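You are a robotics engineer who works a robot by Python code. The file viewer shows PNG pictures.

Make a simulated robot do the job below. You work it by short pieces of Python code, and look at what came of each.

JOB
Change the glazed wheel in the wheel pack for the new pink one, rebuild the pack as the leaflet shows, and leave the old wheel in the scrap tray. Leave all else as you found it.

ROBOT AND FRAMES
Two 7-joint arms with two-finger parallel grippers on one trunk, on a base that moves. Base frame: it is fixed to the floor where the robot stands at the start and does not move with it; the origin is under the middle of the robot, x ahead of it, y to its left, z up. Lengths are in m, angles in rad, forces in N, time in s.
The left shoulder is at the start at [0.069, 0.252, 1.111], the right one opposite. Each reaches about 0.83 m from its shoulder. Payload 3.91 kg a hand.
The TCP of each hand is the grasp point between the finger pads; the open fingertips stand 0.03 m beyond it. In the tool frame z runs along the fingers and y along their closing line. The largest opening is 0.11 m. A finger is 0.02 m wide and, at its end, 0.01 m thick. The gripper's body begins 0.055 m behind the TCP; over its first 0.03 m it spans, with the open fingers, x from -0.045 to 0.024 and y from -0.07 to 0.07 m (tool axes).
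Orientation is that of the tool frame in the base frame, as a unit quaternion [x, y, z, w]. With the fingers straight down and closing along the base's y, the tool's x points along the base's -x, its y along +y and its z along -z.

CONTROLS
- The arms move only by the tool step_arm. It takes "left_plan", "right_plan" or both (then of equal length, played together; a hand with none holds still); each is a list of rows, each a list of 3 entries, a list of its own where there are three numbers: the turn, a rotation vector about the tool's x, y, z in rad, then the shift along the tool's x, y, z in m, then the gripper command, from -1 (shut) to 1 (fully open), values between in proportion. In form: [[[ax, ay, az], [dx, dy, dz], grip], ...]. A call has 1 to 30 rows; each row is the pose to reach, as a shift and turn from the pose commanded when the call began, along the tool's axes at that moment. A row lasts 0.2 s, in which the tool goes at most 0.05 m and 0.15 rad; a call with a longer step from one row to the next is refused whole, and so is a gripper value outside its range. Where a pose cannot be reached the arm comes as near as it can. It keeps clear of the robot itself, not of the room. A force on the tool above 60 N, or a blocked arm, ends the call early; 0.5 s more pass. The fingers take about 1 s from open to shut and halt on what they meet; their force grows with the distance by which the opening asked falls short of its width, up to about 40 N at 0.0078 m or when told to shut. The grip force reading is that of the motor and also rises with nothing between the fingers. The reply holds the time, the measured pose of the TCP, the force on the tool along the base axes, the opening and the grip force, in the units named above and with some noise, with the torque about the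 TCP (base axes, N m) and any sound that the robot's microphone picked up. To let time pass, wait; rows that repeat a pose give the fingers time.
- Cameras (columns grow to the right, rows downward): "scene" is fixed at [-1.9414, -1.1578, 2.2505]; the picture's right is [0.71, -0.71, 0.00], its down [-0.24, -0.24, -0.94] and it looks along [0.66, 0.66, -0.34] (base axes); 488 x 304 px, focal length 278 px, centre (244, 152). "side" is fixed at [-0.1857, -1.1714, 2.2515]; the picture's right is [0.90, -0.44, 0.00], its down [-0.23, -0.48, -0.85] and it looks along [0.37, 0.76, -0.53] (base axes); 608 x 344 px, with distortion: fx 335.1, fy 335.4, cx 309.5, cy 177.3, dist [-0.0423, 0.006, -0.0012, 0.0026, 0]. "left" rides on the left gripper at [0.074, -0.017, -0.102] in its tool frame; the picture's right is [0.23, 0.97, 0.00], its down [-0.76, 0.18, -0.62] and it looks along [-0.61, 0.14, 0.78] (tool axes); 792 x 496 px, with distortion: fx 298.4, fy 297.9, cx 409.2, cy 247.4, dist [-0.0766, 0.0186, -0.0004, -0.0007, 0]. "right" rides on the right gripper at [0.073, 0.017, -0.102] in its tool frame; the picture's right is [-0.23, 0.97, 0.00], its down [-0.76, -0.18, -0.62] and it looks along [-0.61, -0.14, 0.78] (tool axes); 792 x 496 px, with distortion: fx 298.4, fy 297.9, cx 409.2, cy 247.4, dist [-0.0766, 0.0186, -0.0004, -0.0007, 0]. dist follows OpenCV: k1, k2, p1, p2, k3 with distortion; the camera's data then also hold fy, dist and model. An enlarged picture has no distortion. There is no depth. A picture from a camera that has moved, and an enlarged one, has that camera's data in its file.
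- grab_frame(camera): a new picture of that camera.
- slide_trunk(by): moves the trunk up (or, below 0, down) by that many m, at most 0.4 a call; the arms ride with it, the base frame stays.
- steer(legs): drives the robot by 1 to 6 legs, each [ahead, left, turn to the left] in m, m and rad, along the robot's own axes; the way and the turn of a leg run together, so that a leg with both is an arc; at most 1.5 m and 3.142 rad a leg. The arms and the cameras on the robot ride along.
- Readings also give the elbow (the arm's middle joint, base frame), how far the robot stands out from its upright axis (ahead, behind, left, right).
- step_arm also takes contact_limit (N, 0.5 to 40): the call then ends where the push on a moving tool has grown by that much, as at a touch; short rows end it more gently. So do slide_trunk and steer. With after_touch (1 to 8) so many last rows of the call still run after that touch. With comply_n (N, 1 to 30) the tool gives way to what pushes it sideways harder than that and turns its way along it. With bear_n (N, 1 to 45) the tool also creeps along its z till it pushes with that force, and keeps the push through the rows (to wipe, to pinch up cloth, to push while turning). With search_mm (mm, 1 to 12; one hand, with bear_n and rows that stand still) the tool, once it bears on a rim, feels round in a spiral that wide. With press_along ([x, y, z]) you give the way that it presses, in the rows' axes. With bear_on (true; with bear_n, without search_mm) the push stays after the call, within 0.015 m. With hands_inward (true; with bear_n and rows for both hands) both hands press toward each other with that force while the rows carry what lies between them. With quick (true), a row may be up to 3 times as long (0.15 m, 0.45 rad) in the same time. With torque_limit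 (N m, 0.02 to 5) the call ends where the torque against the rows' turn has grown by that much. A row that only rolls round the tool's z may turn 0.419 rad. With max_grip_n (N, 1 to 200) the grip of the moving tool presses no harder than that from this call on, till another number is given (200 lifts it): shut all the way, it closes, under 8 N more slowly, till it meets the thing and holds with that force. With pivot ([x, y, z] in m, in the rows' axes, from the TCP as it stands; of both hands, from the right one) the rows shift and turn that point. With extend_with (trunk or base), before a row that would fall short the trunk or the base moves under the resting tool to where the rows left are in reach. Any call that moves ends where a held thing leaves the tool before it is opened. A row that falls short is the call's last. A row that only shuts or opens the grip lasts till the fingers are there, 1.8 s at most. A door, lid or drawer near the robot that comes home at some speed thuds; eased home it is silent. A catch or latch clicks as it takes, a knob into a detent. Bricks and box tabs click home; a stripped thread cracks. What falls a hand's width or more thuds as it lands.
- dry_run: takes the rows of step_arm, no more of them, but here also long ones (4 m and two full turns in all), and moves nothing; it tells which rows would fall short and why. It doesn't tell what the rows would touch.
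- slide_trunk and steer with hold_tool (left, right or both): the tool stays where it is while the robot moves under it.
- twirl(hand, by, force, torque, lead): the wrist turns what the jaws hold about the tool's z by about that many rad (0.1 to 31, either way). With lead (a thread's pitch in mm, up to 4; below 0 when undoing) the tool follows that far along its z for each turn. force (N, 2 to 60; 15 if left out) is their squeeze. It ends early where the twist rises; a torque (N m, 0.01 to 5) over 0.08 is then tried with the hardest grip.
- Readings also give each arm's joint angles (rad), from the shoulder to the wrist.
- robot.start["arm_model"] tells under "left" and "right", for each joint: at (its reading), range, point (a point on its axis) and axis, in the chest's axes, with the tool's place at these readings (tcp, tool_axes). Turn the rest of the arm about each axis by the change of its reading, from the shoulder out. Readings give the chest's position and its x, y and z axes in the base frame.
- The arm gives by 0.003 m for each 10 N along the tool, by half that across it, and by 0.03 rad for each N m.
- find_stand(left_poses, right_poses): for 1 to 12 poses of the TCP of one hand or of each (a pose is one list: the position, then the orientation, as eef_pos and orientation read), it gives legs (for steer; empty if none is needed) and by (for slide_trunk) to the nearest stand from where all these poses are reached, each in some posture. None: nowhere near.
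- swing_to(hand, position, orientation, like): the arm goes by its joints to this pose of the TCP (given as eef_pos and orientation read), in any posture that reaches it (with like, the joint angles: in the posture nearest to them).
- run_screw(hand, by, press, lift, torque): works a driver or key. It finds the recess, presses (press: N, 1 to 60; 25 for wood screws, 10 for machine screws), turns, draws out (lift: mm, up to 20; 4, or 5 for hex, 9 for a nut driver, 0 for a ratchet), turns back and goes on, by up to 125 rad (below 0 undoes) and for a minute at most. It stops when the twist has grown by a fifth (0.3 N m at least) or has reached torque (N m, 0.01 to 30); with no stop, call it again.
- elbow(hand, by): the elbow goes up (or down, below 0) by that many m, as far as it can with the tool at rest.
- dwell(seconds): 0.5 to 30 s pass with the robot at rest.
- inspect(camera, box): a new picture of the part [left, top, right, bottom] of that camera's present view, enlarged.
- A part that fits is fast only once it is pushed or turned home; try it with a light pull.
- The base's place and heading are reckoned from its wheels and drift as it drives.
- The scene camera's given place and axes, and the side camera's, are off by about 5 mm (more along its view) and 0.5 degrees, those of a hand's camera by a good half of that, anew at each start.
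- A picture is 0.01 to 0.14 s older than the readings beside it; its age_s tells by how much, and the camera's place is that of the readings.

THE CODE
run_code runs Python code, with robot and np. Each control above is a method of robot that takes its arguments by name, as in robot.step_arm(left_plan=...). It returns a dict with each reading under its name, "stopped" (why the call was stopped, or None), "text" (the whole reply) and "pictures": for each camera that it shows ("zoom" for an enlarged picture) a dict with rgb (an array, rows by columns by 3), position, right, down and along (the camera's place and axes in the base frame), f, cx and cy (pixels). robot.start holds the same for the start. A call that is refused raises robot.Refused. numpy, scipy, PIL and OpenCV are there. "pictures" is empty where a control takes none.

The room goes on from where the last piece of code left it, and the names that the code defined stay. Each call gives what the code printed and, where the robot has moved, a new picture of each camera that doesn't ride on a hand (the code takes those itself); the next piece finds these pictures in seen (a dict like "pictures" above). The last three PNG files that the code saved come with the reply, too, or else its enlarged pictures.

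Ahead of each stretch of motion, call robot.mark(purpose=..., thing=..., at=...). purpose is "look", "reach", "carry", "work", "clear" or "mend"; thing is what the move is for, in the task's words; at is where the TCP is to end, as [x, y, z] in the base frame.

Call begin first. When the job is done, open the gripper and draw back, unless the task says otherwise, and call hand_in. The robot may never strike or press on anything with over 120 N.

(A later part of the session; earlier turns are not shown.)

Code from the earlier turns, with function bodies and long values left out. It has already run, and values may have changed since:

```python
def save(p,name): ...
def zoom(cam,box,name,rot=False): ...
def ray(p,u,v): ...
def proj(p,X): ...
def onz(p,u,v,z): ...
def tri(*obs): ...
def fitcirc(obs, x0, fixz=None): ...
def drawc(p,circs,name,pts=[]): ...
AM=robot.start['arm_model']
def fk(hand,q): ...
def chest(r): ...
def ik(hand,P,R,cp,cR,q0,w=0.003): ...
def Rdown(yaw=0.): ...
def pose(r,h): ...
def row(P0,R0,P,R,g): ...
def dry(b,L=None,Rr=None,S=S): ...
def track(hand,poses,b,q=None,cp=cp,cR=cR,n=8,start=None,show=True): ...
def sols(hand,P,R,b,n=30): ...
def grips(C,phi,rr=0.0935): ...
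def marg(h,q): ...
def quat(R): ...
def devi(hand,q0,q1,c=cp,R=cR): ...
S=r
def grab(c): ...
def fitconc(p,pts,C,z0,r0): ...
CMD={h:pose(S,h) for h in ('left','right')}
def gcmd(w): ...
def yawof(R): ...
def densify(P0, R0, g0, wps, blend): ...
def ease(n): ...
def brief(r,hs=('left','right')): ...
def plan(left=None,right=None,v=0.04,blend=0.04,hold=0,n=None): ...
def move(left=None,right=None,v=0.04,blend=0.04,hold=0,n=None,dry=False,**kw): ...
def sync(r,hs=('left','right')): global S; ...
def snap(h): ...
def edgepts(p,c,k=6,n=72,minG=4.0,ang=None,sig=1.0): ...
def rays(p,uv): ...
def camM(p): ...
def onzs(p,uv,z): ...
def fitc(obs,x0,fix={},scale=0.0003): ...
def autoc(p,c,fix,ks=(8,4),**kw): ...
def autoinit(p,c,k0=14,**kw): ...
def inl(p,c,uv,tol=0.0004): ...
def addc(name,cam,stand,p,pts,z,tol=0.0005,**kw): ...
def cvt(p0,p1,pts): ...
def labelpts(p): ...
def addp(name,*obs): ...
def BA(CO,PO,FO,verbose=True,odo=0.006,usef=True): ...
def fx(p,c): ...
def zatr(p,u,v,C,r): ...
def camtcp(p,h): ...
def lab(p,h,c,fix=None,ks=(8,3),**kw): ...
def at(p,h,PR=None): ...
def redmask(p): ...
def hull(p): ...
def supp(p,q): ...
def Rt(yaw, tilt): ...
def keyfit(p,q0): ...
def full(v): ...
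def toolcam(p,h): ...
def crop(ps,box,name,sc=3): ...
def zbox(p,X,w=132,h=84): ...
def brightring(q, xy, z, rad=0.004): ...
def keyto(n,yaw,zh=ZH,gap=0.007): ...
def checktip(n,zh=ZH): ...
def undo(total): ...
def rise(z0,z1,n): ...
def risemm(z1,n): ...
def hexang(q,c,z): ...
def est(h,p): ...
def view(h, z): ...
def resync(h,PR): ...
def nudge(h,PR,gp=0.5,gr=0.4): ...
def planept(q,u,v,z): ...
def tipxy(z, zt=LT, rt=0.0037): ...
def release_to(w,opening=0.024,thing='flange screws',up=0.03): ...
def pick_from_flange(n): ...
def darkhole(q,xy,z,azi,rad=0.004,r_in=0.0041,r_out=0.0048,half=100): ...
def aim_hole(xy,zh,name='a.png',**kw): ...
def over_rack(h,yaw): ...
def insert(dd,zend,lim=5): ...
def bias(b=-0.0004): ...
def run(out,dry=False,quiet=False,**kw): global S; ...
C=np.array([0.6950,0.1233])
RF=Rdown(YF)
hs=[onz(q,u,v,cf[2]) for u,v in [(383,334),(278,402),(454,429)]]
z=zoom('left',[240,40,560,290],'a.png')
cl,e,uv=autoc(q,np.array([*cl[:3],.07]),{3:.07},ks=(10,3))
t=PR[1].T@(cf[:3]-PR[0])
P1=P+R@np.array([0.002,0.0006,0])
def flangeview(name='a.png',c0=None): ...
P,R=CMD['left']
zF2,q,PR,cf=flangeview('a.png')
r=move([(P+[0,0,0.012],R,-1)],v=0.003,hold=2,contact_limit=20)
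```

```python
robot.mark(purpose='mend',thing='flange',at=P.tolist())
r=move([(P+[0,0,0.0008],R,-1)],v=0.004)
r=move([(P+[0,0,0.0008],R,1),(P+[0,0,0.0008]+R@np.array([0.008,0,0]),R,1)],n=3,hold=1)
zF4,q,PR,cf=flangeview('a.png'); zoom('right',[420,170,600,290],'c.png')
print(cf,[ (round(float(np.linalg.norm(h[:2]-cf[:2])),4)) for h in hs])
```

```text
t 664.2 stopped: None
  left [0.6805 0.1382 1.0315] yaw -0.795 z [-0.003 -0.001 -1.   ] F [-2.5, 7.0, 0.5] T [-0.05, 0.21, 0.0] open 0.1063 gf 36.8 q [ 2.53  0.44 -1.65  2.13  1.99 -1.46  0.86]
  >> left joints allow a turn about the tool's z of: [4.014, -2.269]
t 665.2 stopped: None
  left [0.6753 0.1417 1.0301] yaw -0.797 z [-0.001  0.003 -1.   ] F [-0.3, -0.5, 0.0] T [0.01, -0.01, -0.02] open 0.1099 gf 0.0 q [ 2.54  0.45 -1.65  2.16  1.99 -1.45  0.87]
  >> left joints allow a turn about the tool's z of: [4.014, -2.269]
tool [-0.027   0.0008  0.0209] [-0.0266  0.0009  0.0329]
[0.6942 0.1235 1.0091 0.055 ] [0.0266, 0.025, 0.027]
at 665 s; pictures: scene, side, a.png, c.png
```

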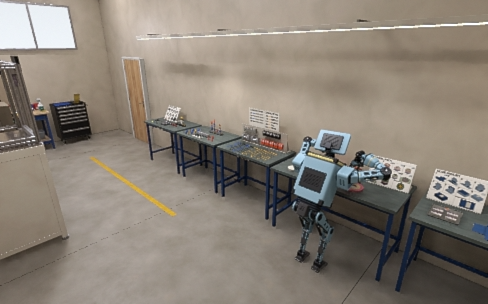

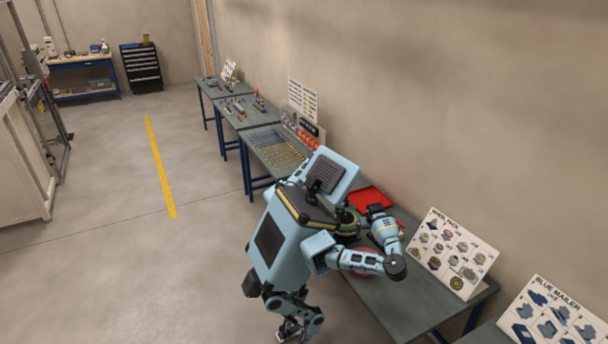

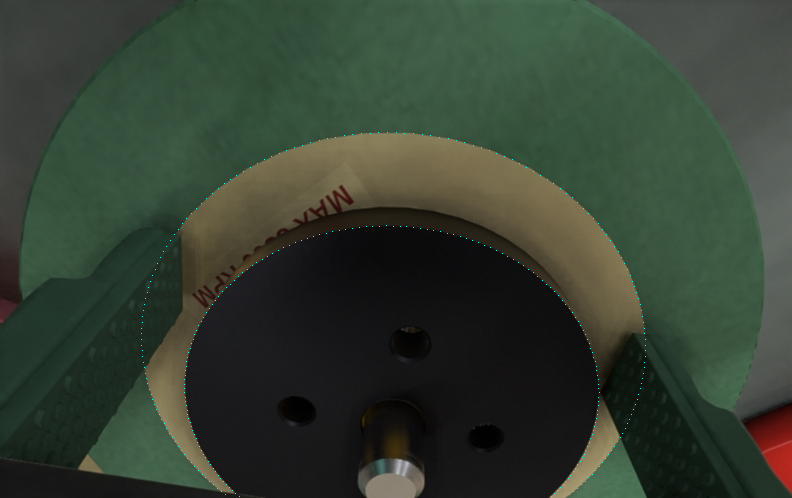

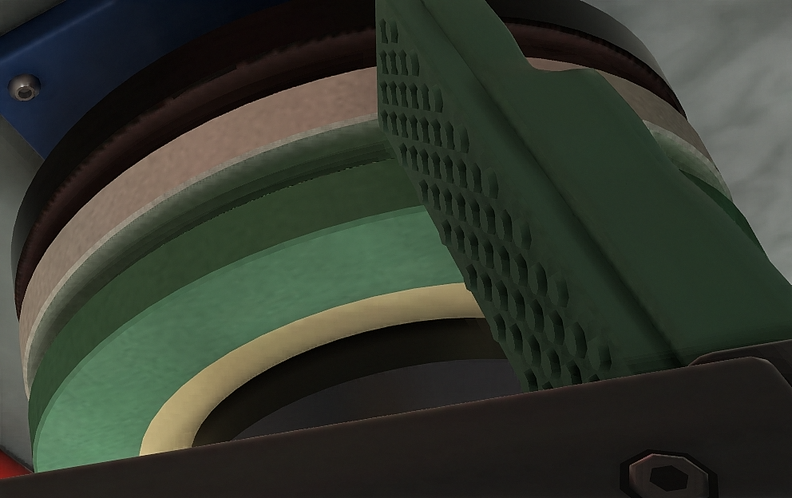

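```python
P,R=CMD['left']
robot.mark(purpose='reach',thing='flange',at=(P+R@np.array([-0.0155,0.0006,0.0012])).tolist())
r=move([(P+R@np.array([-0.004,0.0006,0.0012]),R,1),(P+R@np.array([-0.016,0.0006,0.0012]),R,1)],v=0.002,blend=0.001,contact_limit=4)
zF5,q,PR,cf=flangeview('a.png')
```

```text
t 667.3 stopped: None
  left [0.6859 0.1326 1.0301] yaw -0.797 z [-0.001  0.003 -1.   ] F [-0.2, -0.2, 0.1] T [0.02, -0.05, 0.03] open 0.1099 gf 0.1 q [ 2.52  0.42 -1.65  2.11  1.98 -1.46  0.85]
  >> left joints allow a turn about the tool's z of: [4.014, -2.269]
tool [-0.0122 -0.0008  0.0199] [-0.0118 -0.0006  0.0319]
at 667 s; pictures: scene, side, a.png
```

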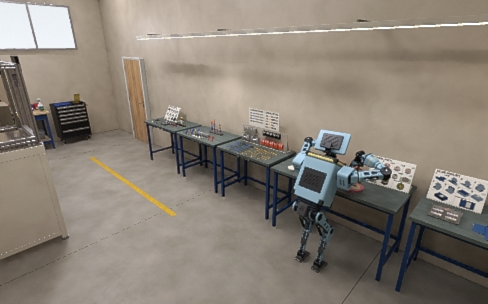

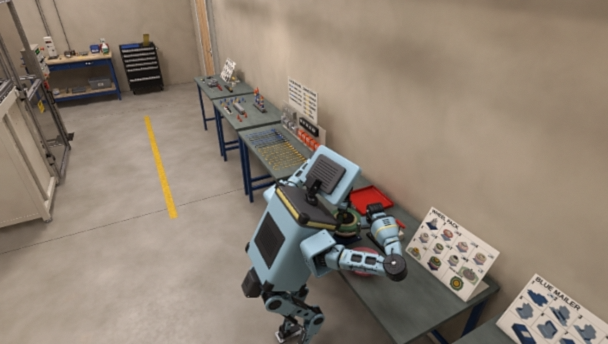

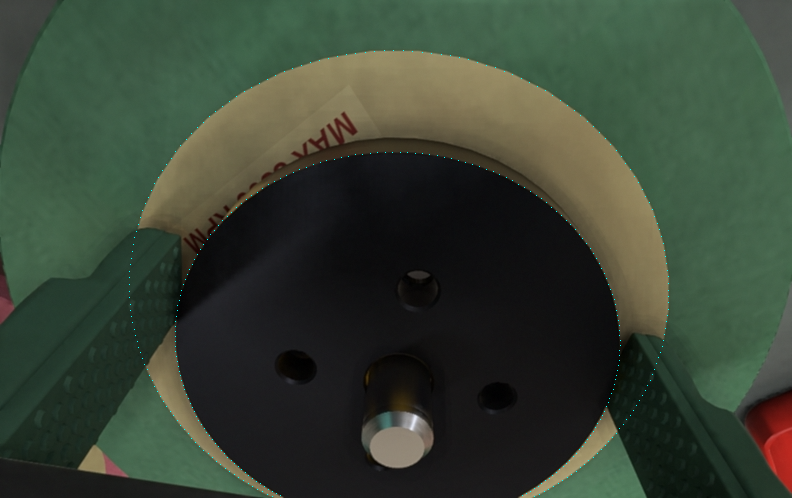

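```python
P,R=CMD['left']
r=move([(P+R@np.array([-0.007,-0.0002,0]),R,1)],v=0.002,contact_limit=4)
P,R=CMD['left']
r=move([(P,R,-1)],n=1,hold=2,max_grip_n=200)
zF6,q,PR,cf=flangeview('a.png'); FL_GRIP=(PR,cf,CMD['left'])
robot.mark(purpose='carry',thing='flange',at=[0.645,0.385,0.917])
r=move([(P+[0,0,0.014],R,-1)],v=0.003,hold=2,contact_limit=16)
snap('left'); zF7=zoom('left',[240,40,560,290],'b.png'); zoom('right',[420,170,600,290],'c.png')
```

```text
t 668.7 stopped: None
  left [0.6911 0.1266 1.0305] yaw -0.797 z [-0.001  0.003 -1.   ] F [-0.1, 0.0, 0.2] T [-0.01, 0.01, -0.04] open 0.1099 gf 0.1 q [ 2.52  0.41 -1.65  2.08  1.97 -1.46  0.84]
  >> left joints allow a turn about the tool's z of: [3.84, -2.269]
t 669.7 stopped: None
  left [0.6909 0.1265 1.0304] yaw -0.795 z [-0.004  0.002 -1.   ] F [-0.1, 0.2, 0.5] T [-0.03, -0.05, 0.01] open 0.1094 gf 40.2 q [ 2.52  0.4  -1.65  2.08  1.97 -1.46  0.84]
  >> left joints allow a turn about the tool's z of: [3.84, -2.269]
tool [-0.0048 -0.0006  0.0198] [-0.0044 -0.0005  0.0318]
t 671.7 stopped: None
  left [0.6912 0.1273 1.0405] yaw -0.795 z [-0.004  0.002 -1.   ] F [-0.4, 0.1, -8.7] T [0.07, 0.04, 0.0] open 0.1094 gf 40.0 q [ 2.53  0.41 -1.63  2.07  2.   -1.48  0.84]
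  >> left joints allow a turn about the tool's z of: [3.84, -2.269]
at 672 s; pictures: scene, side, a.png, b.png, c.png
```

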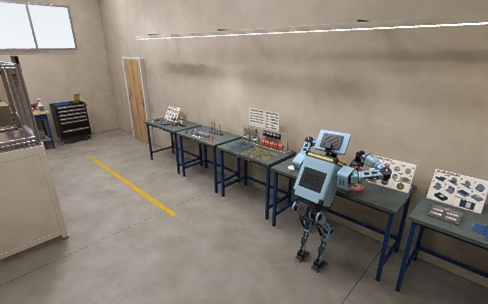

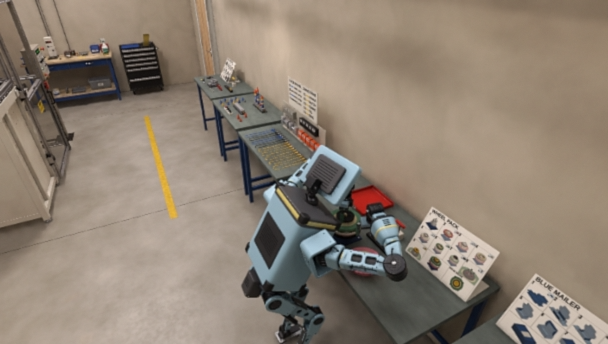

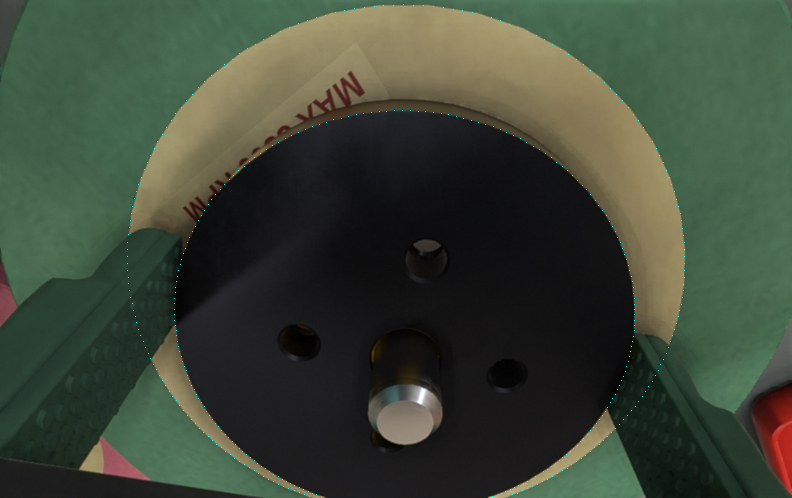

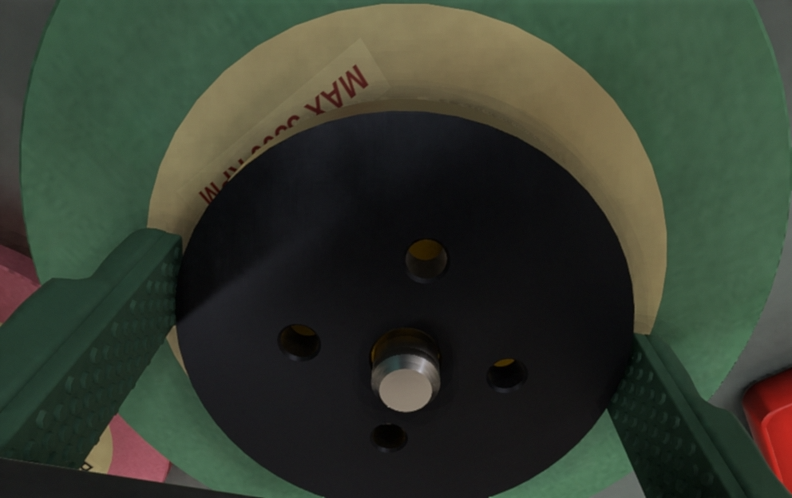

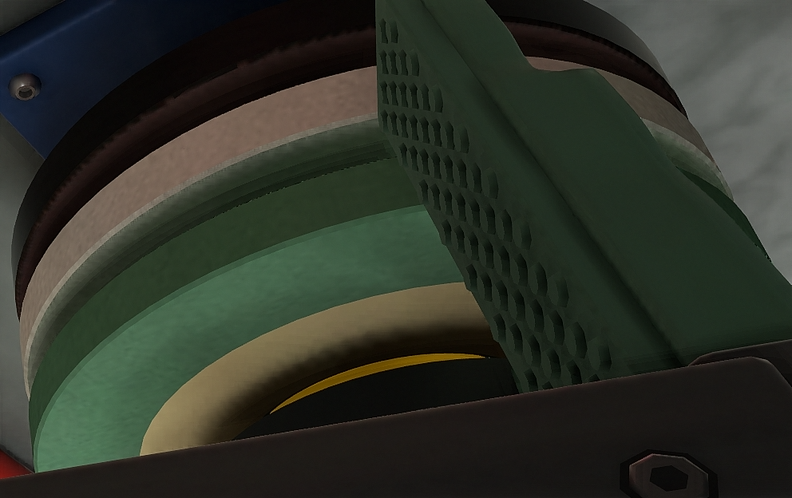

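```python
P,R=CMD['left']; PK=np.array([0.653,0.377]); Pk=np.r_[PK,0]+0.0048*R[:,0]
r=move([(P+[0,0,0.035],R,-1)],v=0.005,contact_limit=8)
if not r['stopped']:
    w=[(P+[0,0,0.05],R,-1),([0.665,0.27,1.075],R,-1),([Pk[0],Pk[1],1.03],R,-1),([Pk[0],Pk[1],0.935],R,-1)]
    t=move(w,dry=True)
    if 'every row' in t:
        r=move(w,v=0.03,blend=0.03)
        PL31=snap('left'); save(PL31,'a.png'); PR31=snap('right'); zoom('right',[420,170,600,290],'c.png')
```

```text
t 674.2 stopped: None
  left [0.6901 0.127  1.0783] yaw -0.795 z [-0.004  0.002 -1.   ] F [-0.1, 0.3, -9.1] T [0.07, 0.0, -0.01] open 0.1094 gf 40.1 q [ 2.59  0.4  -1.59  2.02  2.08 -1.54  0.8 ]
  >> left joints allow a turn about the tool's z of: [3.84, -2.443]
every row is in reach
t 677.9 stopped: None
  left [0.6472 0.3812 0.9342] yaw -0.795 z [-0.004  0.002 -1.   ] F [-0.2, -0.6, -7.6] T [0.07, 0.05, 0.0] open 0.1094 gf 39.8 q [ 2.33  1.35 -1.76  2.51  1.64 -1.56  0.36]
  >> left joints allow a turn about the tool's z of: [3.316, -2.618]
at 678 s; pictures: scene, side, a.png, c.png
```

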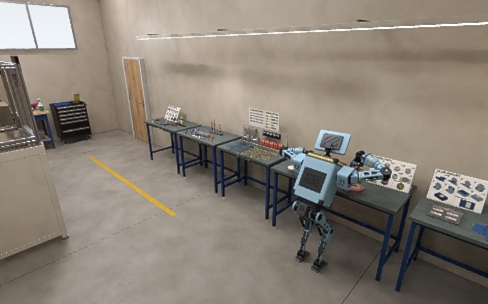

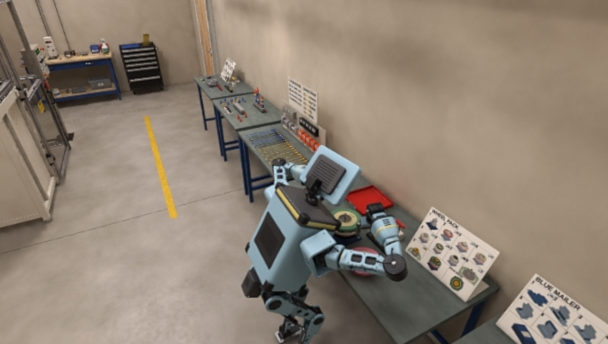

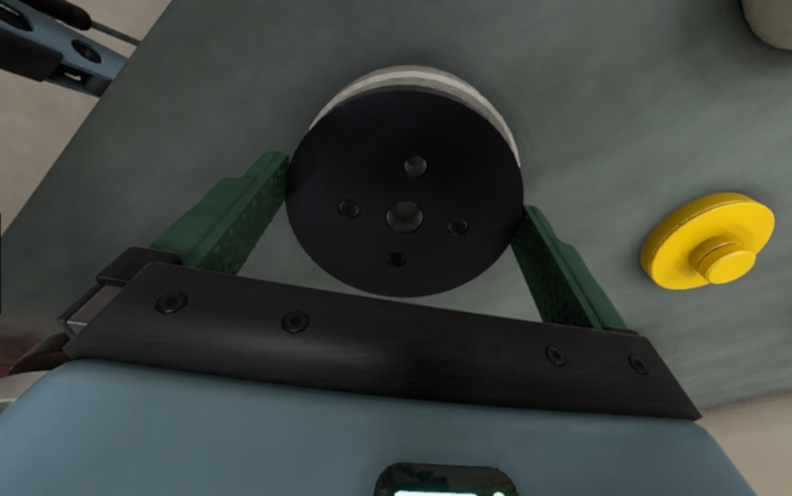

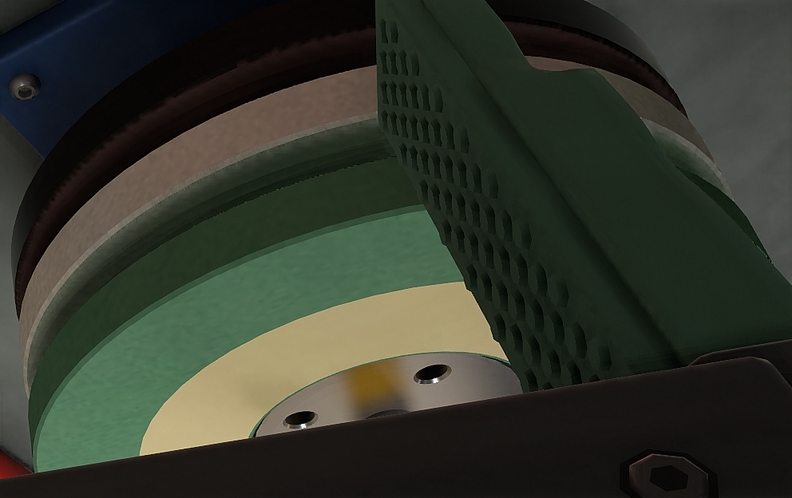

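```python
P,R=CMD['left']
r=move([(P+[0.001,0,-0.026],R,-1)],v=0.004,contact_limit=8)
P,R=CMD['left']; FL_PUT=(P.copy(),R.copy(),pose(r,'left'))
robot.mark(purpose='clear',thing='flange',at=(P+[0.02,-0.02,0.06]).tolist())
r=move([(P,R,1)],n=1,hold=1)
snap('left'); zF8=zoom('left',[240,40,560,300],'a.png')
```

```text
t 679.9 stopped: stopped in row 7 (left hand): the force on the tool changed by as much as was asked; the commanded pose now lies on the row's line, as far along as the tool got
  left [0.6482 0.382  0.92  ] yaw -0.795 z [-0.004  0.002 -1.   ] F [0.3, -0.1, -8.8] T [0.0, 0.07, 0.0] open 0.1094 gf 39.7 q [ 2.28  1.35 -1.78  2.51  1.59 -1.53  0.36]
  >> left joints allow a turn about the tool's z of: [3.316, -2.618] | stopped in row 7 (left hand): the force on the tool changed by as much as was asked; the commanded pose now lies on the row's line, as far along as the tool got
t 680.5 stopped: None
  left [0.6485 0.3818 0.9204] yaw -0.793 z [-0.004  0.002 -1.   ] F [1.4, 1.7, 0.6] T [0.07, -0.05, 0.0] open 0.11 gf 0.0 q [ 2.28  1.35 -1.78  2.51  1.59 -1.53  0.36]
  >> left joints allow a turn about the tool's z of: [3.316, -2.618]
at 680 s; pictures: scene, side, a.png
```

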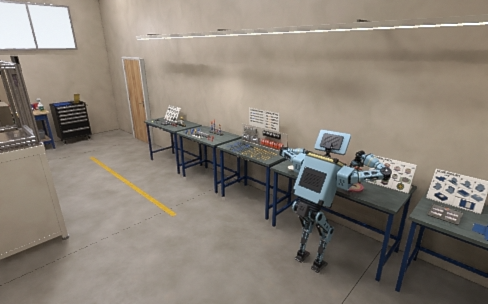

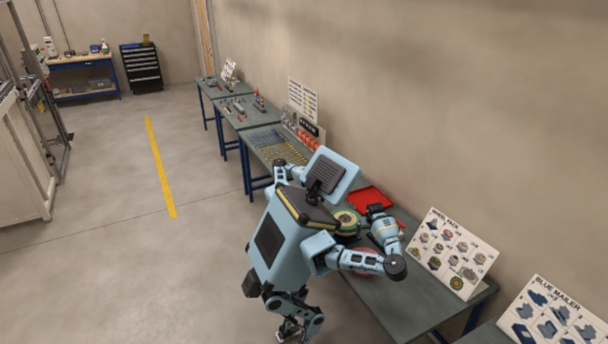

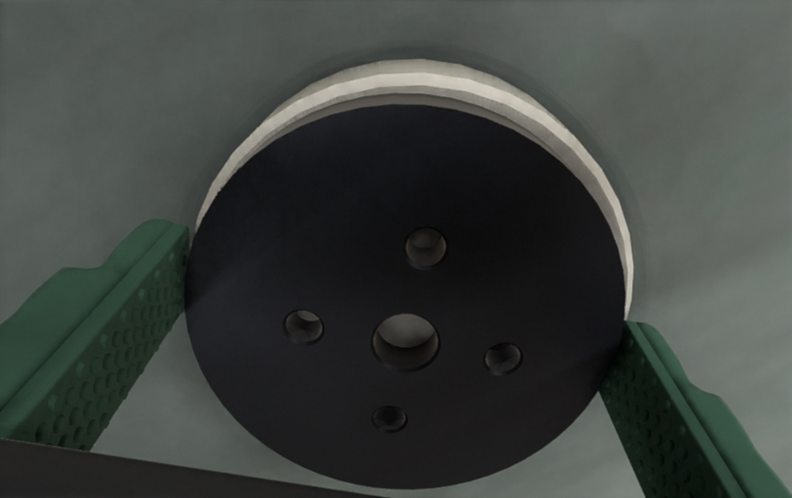

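```python
cp1,cR1=chest(S); B1=np.array(S['robot x, y, heading'][:2]); print(cp1,B1)
PK=np.array([0.652,0.378])
def m2(h,q):
    rg=np.array(AM[h]['range']); m=np.minimum(q-rg[:,0],rg[:,1]-q); m[1]=min(m[1],1.55-q[1]); return m
def evalpose(b,Cw,phi):
    c=cp1+np.r_[np.array(b)-B1,0]; L,Rr=grips(Cw,np.radians(phi))
    ql,el=ik('left',*L,c,cR1,np.array([2.4,0.7,-1.55,1.9,1.9,-1.6,0.])); qr,er=ik('right',*Rr,c,cR1,np.array([2.3,0.4,-1.5,1.9,-1.3,1.6,-2.4]))
    a,b_=m2('left',ql),m2('right',qr); m=min(a.min(),b_.min())-10*(el+er)
    return round(m,2),('L',a.argmin()+1) if a.min()<b_.min() else ('R',b_.argmin()+1)
for b in ((0.3235,0.082),(0.3235,0.16),(0.29,0.12),(0.29,0.16),(0.29,0.2),(0.26,0.16),(0.26,0.2)):
    out=[]
    for nm,xy,zs,phis in (('pack',C,(0.965,1.08),(45,60,75)),('puck',PK,(0.925,1.04),(75,90,105))):
        out.append((nm,[(phi,min(evalpose(b,[*xy,z],phi) for z in zs)) for phi in phis]))
    print(b,str(out).replace('np.float64','').replace('np.int64',''))
```

```text
[0.3787 0.0804 1.1165] [0.3235 0.0821]
(0.3235, 0.082) [('pack', [(45, ((0.24), ('L', (6)))), (60, ((0.26), ('L', (6)))), (75, ((0.28), ('R', (6))))]), ('puck', [(75, ((-0.04), ('L', (2)))), (90, ((-0.06), ('L', (2)))), (105, ((-0.63), ('L', (2))))])]
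(0.3235, 0.16) [('pack', [(45, ((0.09), ('R', (4)))), (60, ((0.12), ('R', (4)))), (75, ((0.18), ('R', (4))))]), ('puck', [(75, ((0.1), ('L', (4)))), (90, ((0.02), ('L', (4)))), (105, ((-0.52), ('L', (4))))])]
(0.29, 0.12) [('pack', [(45, ((0.25), ('L', (6)))), (60, ((0.27), ('L', (6)))), (75, ((0.16), ('R', (7))))]), ('puck', [(75, ((0.13), ('R', (2)))), (90, ((0.02), ('R', (7)))), (105, ((-0.66), ('R', (7))))])]
(0.29, 0.16) [('pack', [(45, ((0.19), ('R', (4)))), (60, ((0.22), ('R', (4)))), (75, ((0.1), ('R', (7))))]), ('puck', [(75, ((0.22), ('L', (4)))), (90, ((0.03), ('R', (7)))), (105, ((-0.57), ('R', (7))))])]
(0.29, 0.2) [('pack', [(45, ((0.13), ('R', (4)))), (60, ((0.17), ('R', (4)))), (75, ((0.02), ('R', (7))))]), ('puck', [(75, ((0.2), ('L', (4)))), (90, ((0.06), ('R', (7)))), (105, ((-0.51), ('R', (7))))])]
(0.26, 0.16) [('pack', [(45, ((0.26), ('L', (6)))), (60, ((0.25), ('R', (6)))), (75, ((0.02), ('R', (7))))]), ('puck', [(75, ((0.23), ('L', (6)))), (90, ((-0.08), ('R', (7)))), (105, ((-0.78), ('R', (7))))])]
(0.26, 0.2) [('pack', [(45, ((0.22), ('R', (4)))), (60, ((0.22), ('R', (6)))), (75, ((-0.07), ('R', (7))))]), ('puck', [(75, ((0.25), ('L', (6)))), (90, ((-0.02), ('R', (7)))), (105, ((-0.72), ('R', (7))))])]
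at 680 s; pictures: none, as the robot has not moved
```

```python
print([(phi,[evalpose((0.285,0.18),[*xy,z],phi)[0] for xy,z in ((C,0.96),(C,1.08),(PK,0.925),(PK,1.04))]) for phi in (60,65,70)])
P,R=CMD['left']
r=move([(P+[0,0,0.016],R,1)],v=0.005,contact_limit=5)
if not r['stopped']:
    PHI=np.radians(65)
    w=[(P+[0.01,-0.005,0.06],R,1),([0.72,0.30,1.05],Rdown(-1.3),1),([0.785,0.145,1.075],Rdown(PHI-np.pi),1)]
    w=[(P+[0.01,-0.005,0.06],R,1),([0.73,0.29,1.06],Rdown(-1.4),1),([0.785,0.215,1.075],Rdown(PHI-np.pi),1)]
    robot.mark(purpose='reach',thing='green wheel',at=[0.74,0.22,1.01])
    t=move(w,dry=True)
    if 'every row' in t:
        r=move(w,blend=0.03)
        r=robot.steer(legs=[[-0.04,0.098,0]]); brief(r); print(r['robot x, y, heading']); sync(r)
        PL32=snap('left'); save(PL32,'a.png'); PR32=snap('right'); save(PR32,'b.png')
```

```text
[(60, [np.float64(0.21), np.float64(0.25), np.float64(0.27), np.float64(0.24)]), (65, [np.float64(0.23), np.float64(0.23), np.float64(0.28), np.float64(0.24)]), (70, [np.float64(0.18), np.float64(0.16), np.float64(0.25), np.float64(0.24)])]
t 681.7 stopped: stopped in row 4 (left hand): the force on the tool changed by as much as was asked; the commanded pose now lies on the row's line, as far along as the tool got
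  left [0.6482 0.381  0.923 ] yaw -0.795 z [-0.004 -0.    -1.   ] F [-0.5, 0.8, -0.1] T [-0.03, -0.01, 0.0] open 0.11 gf 0.1 q [ 2.29  1.35 -1.76  2.51  1.61 -1.54  0.36]
  >> left joints allow a turn about the tool's z of: [3.316, -2.618] | stopped in row 4 (left hand): the force on the tool changed by as much as was asked; the commanded pose now lies on the row's line, as far along as the tool got
at 682 s; pictures: scene, side
```

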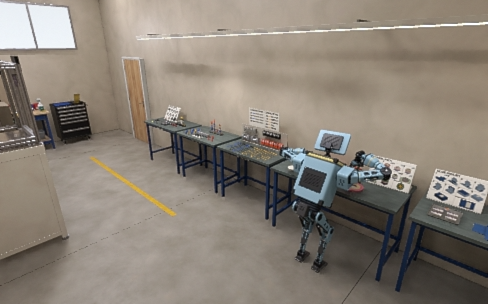

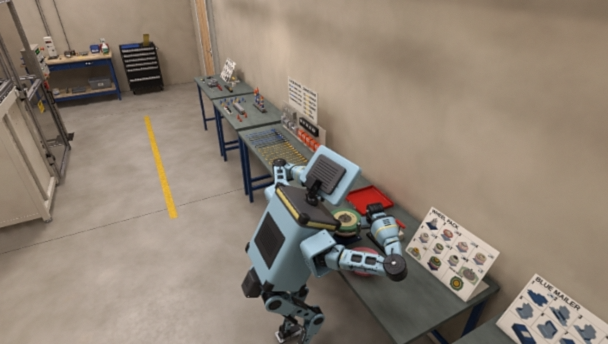

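```python
snap('left'); zF9=zoom('left',[240,40,560,300],'a.png'); q,PR=view('left',zF9)
cf,e,uv=autoc(q,np.array([*PK,.899,.055]),{3:.055},ks=(10,3)); print(cf,e,PR[1].T@(cf[:3]-PR[0])); drawc(q,[cf],'a.png')
```

```text
[0.6511 0.3774 0.899  0.055 ] 6e-05 [-0.0046 -0.0007  0.0241]
at 682 s; pictures: a.png
```

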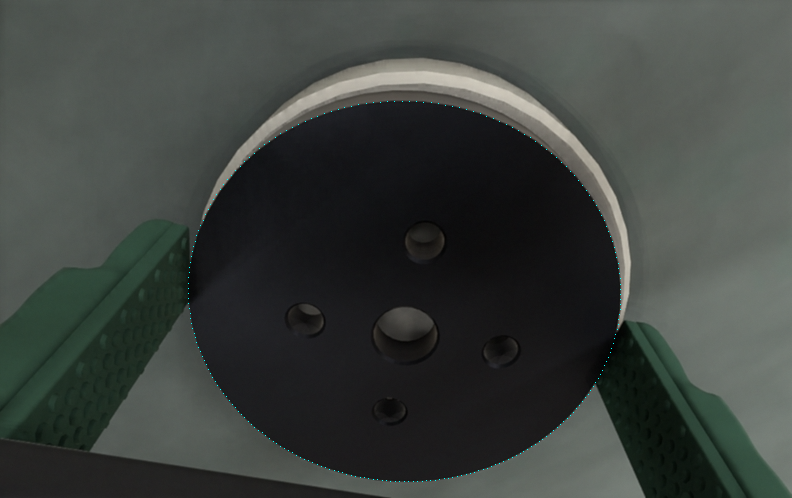

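```python
P,R=CMD['left']; PK=cf[:2].copy(); ZFL=0.899
r=move([(P+R@np.array([0,-0.0002,0])+[0,0,0.012],R,1)],v=0.003,contact_limit=7)
if not r['stopped'] and abs(r['left_force'][2])<3:
    PHI=np.radians(65)
    w=[(P+[0.01,-0.005,0.06],R,1),([0.73,0.29,1.06],Rdown(-1.4),1),([0.785,0.215,1.075],Rdown(PHI-np.pi),1)]
    robot.mark(purpose='reach',thing='green wheel',at=[0.74,0.22,1.01])
    t=move(w,dry=True)
    if 'every row' in t:
        r=move(w,blend=0.03)
        r=robot.steer(legs=[[-0.04,0.098,0]]); brief(r); print(r['robot x, y, heading']); sync(r)
        PL32=snap('left'); save(PL32,'a.png'); PR32=snap('right'); save(PR32,'b.png')
```

```text
t 683.8 stopped: None
  left [0.6494 0.3811 0.936 ] yaw -0.795 z [-0.004 -0.    -1.   ] F [-0.3, -0.3, 0.4] T [0.0, 0.04, 0.01] open 0.11 gf 0.1 q [ 2.31  1.35 -1.74  2.5   1.65 -1.57  0.36]
  >> left joints allow a turn about the tool's z of: [3.316, -2.618]
every row is in reach
t 686.9 stopped: None
  left [0.7839 0.215  1.075 ] yaw -2.006 z [ 0.001  0.006 -1.   ] F [1.1, 0.2, -0.7] T [0.01, -0.03, -0.02] open 0.11 gf 0.1 q [ 2.4   0.6  -1.48  1.84  1.9  -1.76 -0.72]
  >> left joints allow a turn about the tool's z of: [2.269, -3.84]
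t 688.7 stopped: None
  left [0.7439 0.3111 1.0754] yaw -2.003 z [ 0.003  0.002 -1.   ] F [0.6, 1.1, 0.0] T [0.01, 0.02, 0.01] open 0.11 gf 0.1 q [ 2.4   0.6  -1.48  1.85  1.9  -1.75 -0.72]
  right [ 0.6598 -0.0016  1.0727] yaw 1.219 z [ 0.103  0.277 -0.955] F [0.0, 0.4, 0.7] T [-0.02, -0.03, -0.01] open 0.1076 gf 0.1 q [ 2.32  0.98 -1.29  2.28 -1.2   1.54 -2.99]
[0.2859, 0.1765, 0.006]
at 689 s; pictures: scene, side, a.png, b.png
```

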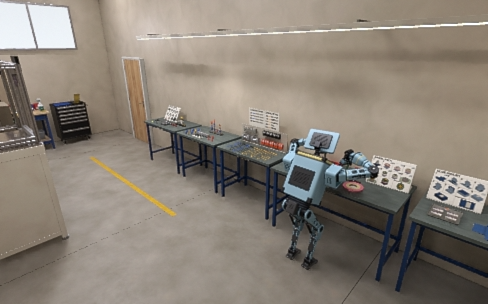

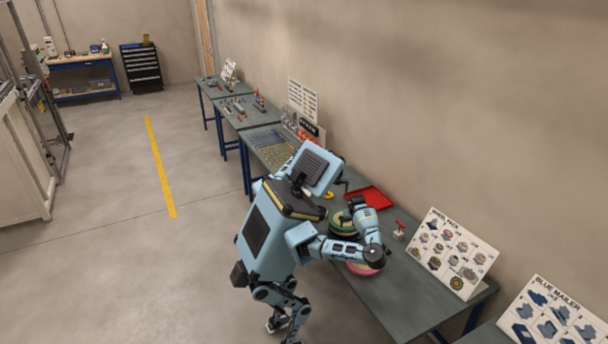

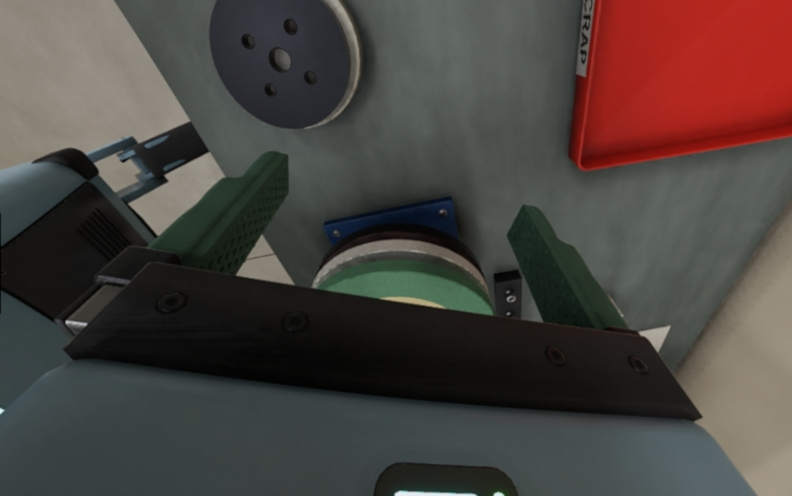

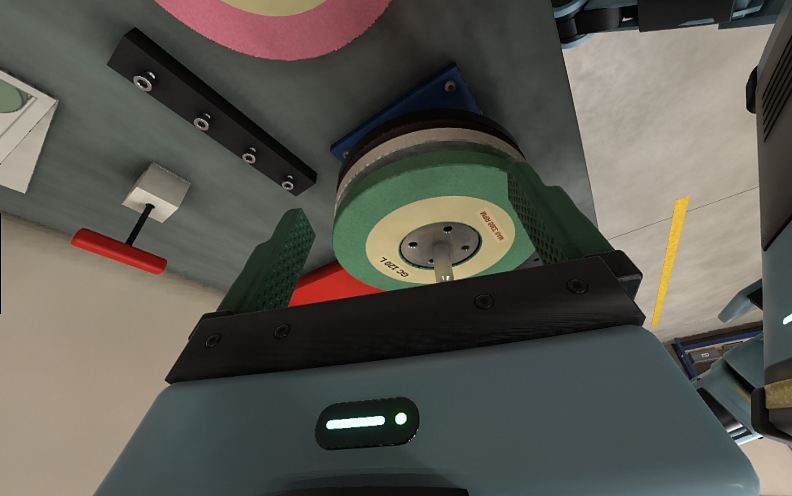

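```python
zR32=zoom('right',[325,100,545,300],'x.png'); q,PR=view('right',zR32)
cl,e,uv=autoc(q,np.array([*C,.997,.07]),{3:.07},ks=(16,6,3)); print('label',cl,e); drawc(q,[cl]+[np.r_[cl[:2],z,.1] for z in (.997,.981,.969,.953,.941,.925)],'a.png')
zR32b=zoom('right',[385,205,500,290],'b.png')
zL32=zoom('left',[195,0,385,140],'x.png'); ql,PRl=view('left',zL32)
cf,e,uv=autoc(ql,np.array([*PK,.899,.055]),{3:.055},ks=(16,6,3)); print('flange',cf,e); drawc(ql,[cf],'x.png')
```

```text
label [0.6947 0.1217 0.9988 0.07  ] 8e-05
flange [0.6548 0.378  0.9038 0.055 ] 0.00018
at 689 s; pictures: a.png, b.png, x.png
```

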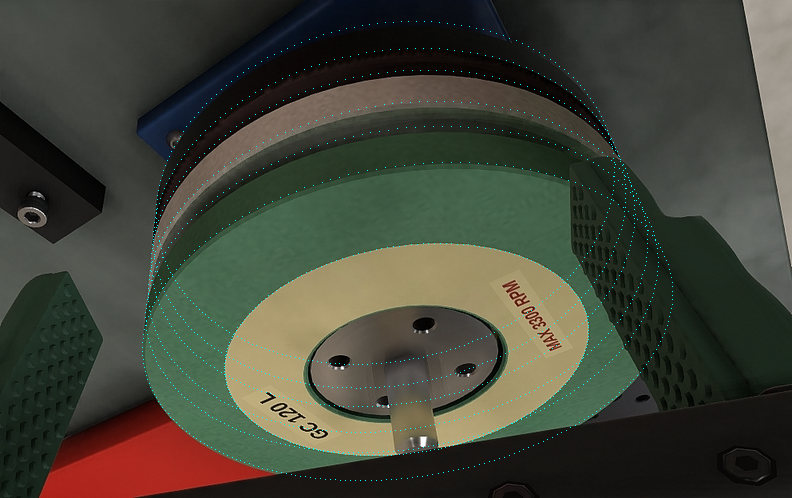

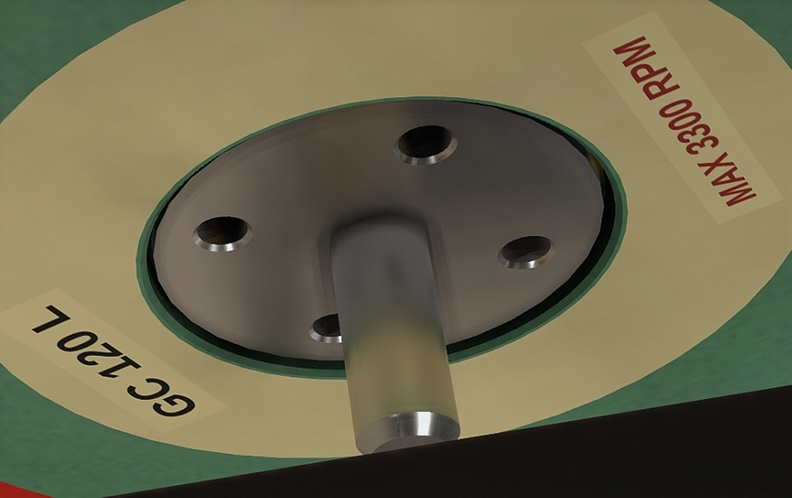

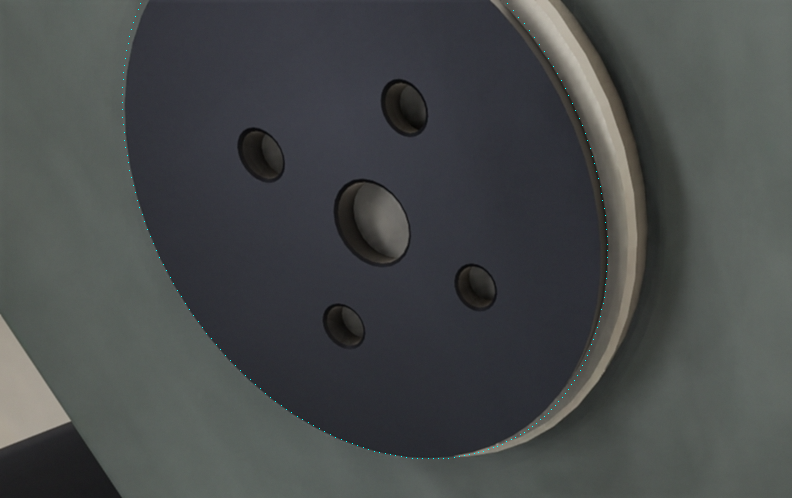

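```python
C=np.array([0.6947,0.1222]); PK=np.array([0.653,0.378]); PHI=np.radians(65)
def two(xy,z,rr,phi=None):
    L,Rr=grips([xy[0],xy[1],z],PHI if phi is None else phi,rr); return L+(1,),Rr+(1,)
def both(wps,**kw):
    ws=[two(*w) for w in wps]; return move([w[0] for w in ws],[w[1] for w in ws],**kw)
nudge('left',est('left',PL32),0.5,0.5); nudge('right',est('right',PR32),0.5,0.5)
wps=[(C,1.055,0.108),(C,1.009,0.100)]
both(wps,dry=True)
robot.mark(purpose='reach',thing='green wheel',at=two(C,1.009,0.094)[1][0].tolist())
r=both(wps,v=0.025,blend=0.02)
def wheelview(zc,xy,name=None,box=(190,120,620,340)):
    out={}
    for h in ('left','right'):
        snap(h); z=zoom(h,list(box),f'{h}.png'); q,PR=view(h,z)
        cl,e,uv=autoc(q,np.array([xy[0],xy[1],zc,.07]),{3:.07},ks=(12,5,3)); drawc(q,[cl],f'{h}.png')
        t=PR[1].T@(cl[:3]-PR[0]); print(h,'label',cl[:3],e,len(inl(q,cl,uv)),'in tool',t); out[h]=(z,q,PR,cl,t)
    return out
W=wheelview(.998,C)
```

```text
every row is in reach
t 690.9 stopped: None
  left [0.737  0.2129 1.0064] yaw -2.010 z [-0.004 -0.    -1.   ] F [0.9, 0.0, 0.4] T [-0.06, -0.04, 0.01] open 0.11 gf 0.1 q [ 2.3   0.35 -1.55  1.79  1.8  -1.62 -0.56]
  right [0.6527 0.0315 1.0061] yaw 1.139 z [ 0.001 -0.002 -1.   ] F [0.2, -0.7, 0.2] T [0.01, 0.01, -0.02] open 0.1076 gf 0.1 q [ 2.3   0.72 -1.48  2.26 -1.3   1.65 -2.72]
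  >> left joints allow a turn about the tool's z of: [2.443, -3.84] | right joints allow a turn about the tool's z of: [5.934, -0.349]
left label [0.6957 0.1239 0.9962] 3e-05 19 in tool [-0.0985  0.0005  0.0106]
right label [0.6955 0.1224 0.9974] 3e-05 16 in tool [-0.1007 -0.001   0.0091]
at 691 s; pictures: scene, side, left.png, right.png
```

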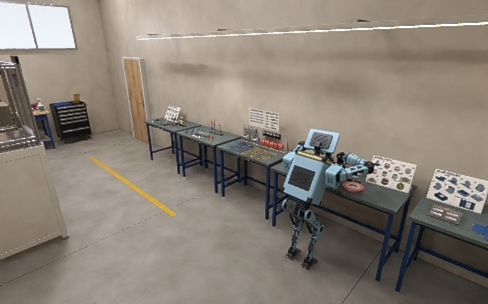

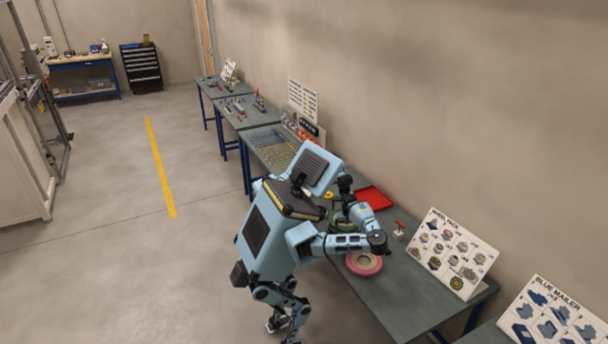

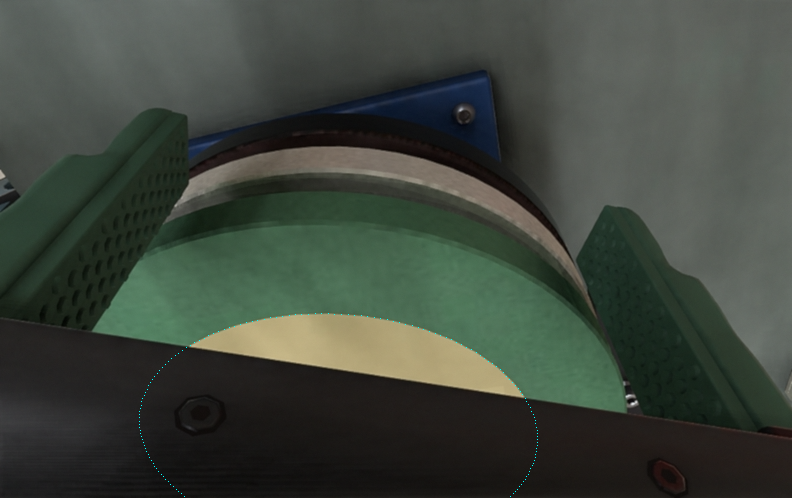

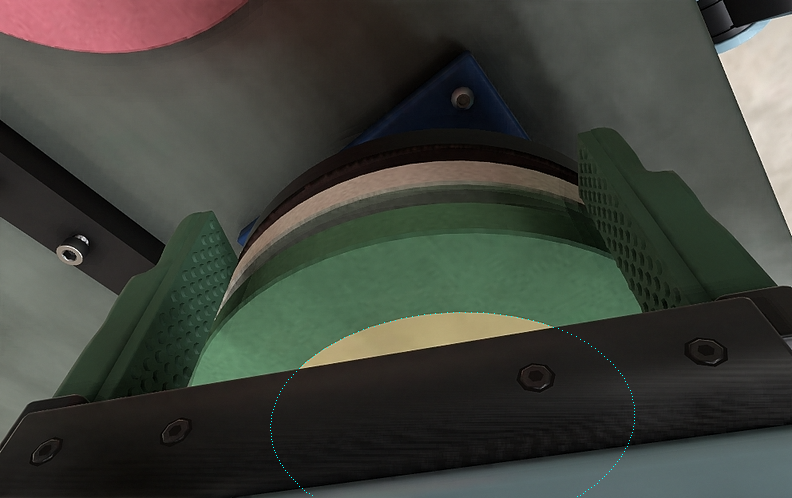

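```python
robot.mark(purpose='reach',thing='green wheel',at=two(C,1.007,0.094)[1][0].tolist())
z3r=[[[0,0,0],[0,0,0],1]]*8
pre={h:CMD[h] for h in CMD}
r=robot.step_arm(left_plan=z3r,right_plan=z3r,bear_n=20,hands_inward=True,pivot=[-0.1,0,0.017]); S=r; brief(r)
print(np.linalg.norm(pose(r,'left')[0]-pose(r,'right')[0]))
W=wheelview(.998,C)
```

```text
t 692.7 stopped: None
  left [0.7343 0.2061 1.0078] yaw -2.003 z [ 0.003  0.014 -1.   ] F [7.3, 18.0, -0.9] T [0.19, -0.11, 0.08] open 0.11 gf 0.0 q [ 2.3   0.33 -1.55  1.79  1.79 -1.63 -0.54]
  right [0.6561 0.0366 1.0078] yaw 1.136 z [-0.007 -0.014 -1.   ] F [-9.1, -19.2, 3.4] T [-0.22, 0.06, -0.08] open 0.108 gf 0.8 q [ 2.3   0.69 -1.48  2.23 -1.3   1.66 -2.72]
  >> left joints allow a turn about the tool's z of: [2.443, -3.84] | right joints allow a turn about the tool's z of: [5.934, -0.349]
0.18666946724089614
left label [0.6954 0.1239 0.9972] 2e-05 21 in tool [-0.092  -0.0008  0.0094]
right label [0.6963 0.1232 0.9964] 0.00011 19 in tool [-0.0954 -0.0004  0.0099]
at 693 s; pictures: scene, side, left.png, right.png
```

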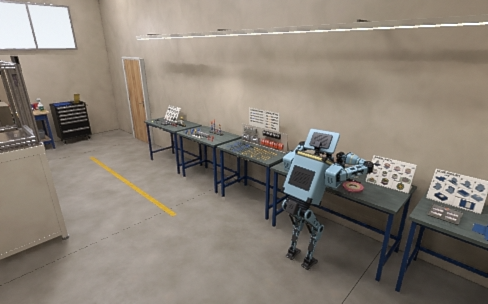

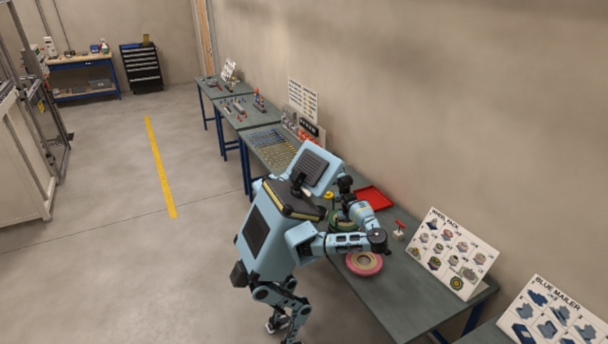

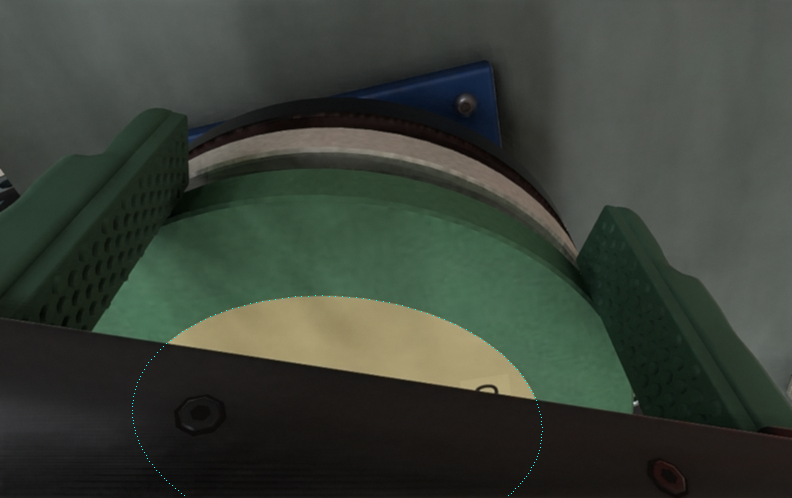

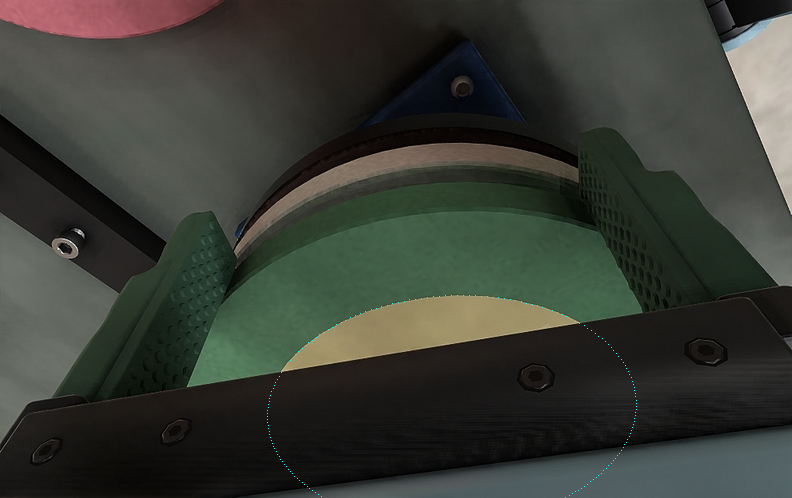

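```python
def carry(ds,**kw):
    # ds: world offsets from the present commanded poses, the same for both hands
    return move([(CMD['left'][0]+np.array(d),None,1) for d in ds],[(CMD['right'][0]+np.array(d),None,1) for d in ds],**kw)
def loads(r):
    Fl,Fr=np.array(r['left_force']),np.array(r['right_force']); o=np.array([np.cos(PHI),np.sin(PHI),0]); Pl,Pr=pose(r,'left')[0],pose(r,'right')[0]
    print('squeeze %.1f'%((Fl-Fr)@o/2),'net',Fl+Fr,'middle',(Pl+Pr)/2,'dz(l-r) %.4f'%(Pl[2]-Pr[2]))
for h in CMD: CMD[h]=(pose(S,h)[0],CMD[h][1])
loads(S); G_SEAT=(pose(S,'left')[0]+pose(S,'right')[0])/2
robot.mark(purpose='carry',thing='green wheel',at=two(PK,0.925,0.094)[1][0].tolist())
r=carry([[0,0,0.022]],v=0.004,hold=2,contact_limit=14); loads(r)
W=wheelview(1.018,C)
```

```text
squeeze 20.3 net [-1.8 -1.2  2.5] middle [0.6952 0.1213 1.0078] dz(l-r) 0.0000
t 694.9 stopped: None
  left [0.7338 0.207  1.0263] yaw -2.000 z [ 0.001  0.02  -1.   ] F [8.4, 16.9, -5.4] T [0.26, -0.06, 0.05] open 0.11 gf 0.6 q [ 2.33  0.32 -1.52  1.77  1.82 -1.66 -0.54]
  right [0.6555 0.0378 1.027 ] yaw 1.136 z [-0.009 -0.015 -1.   ] F [-8.8, -16.5, -4.7] T [-0.26, 0.08, -0.06] open 0.1085 gf 2.0 q [ 2.32  0.68 -1.45  2.21 -1.25  1.69 -2.72]
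  >> left joints allow a turn about the tool's z of: [2.443, -3.84] | right joints allow a turn about the tool's z of: [5.934, -0.349]
squeeze 18.8 net [ -0.4   0.4 -10.1] middle [0.6946 0.1224 1.0267] dz(l-r) -0.0007
left label [0.6957 0.1248 1.0157] 5e-05 21 in tool [-0.092  -0.0007  0.0091]
right label [0.6952 0.1225 1.0177] 5e-05 18 in tool [-0.0936 -0.0002  0.0075]
at 695 s; pictures: scene, side, left.png, right.png
```

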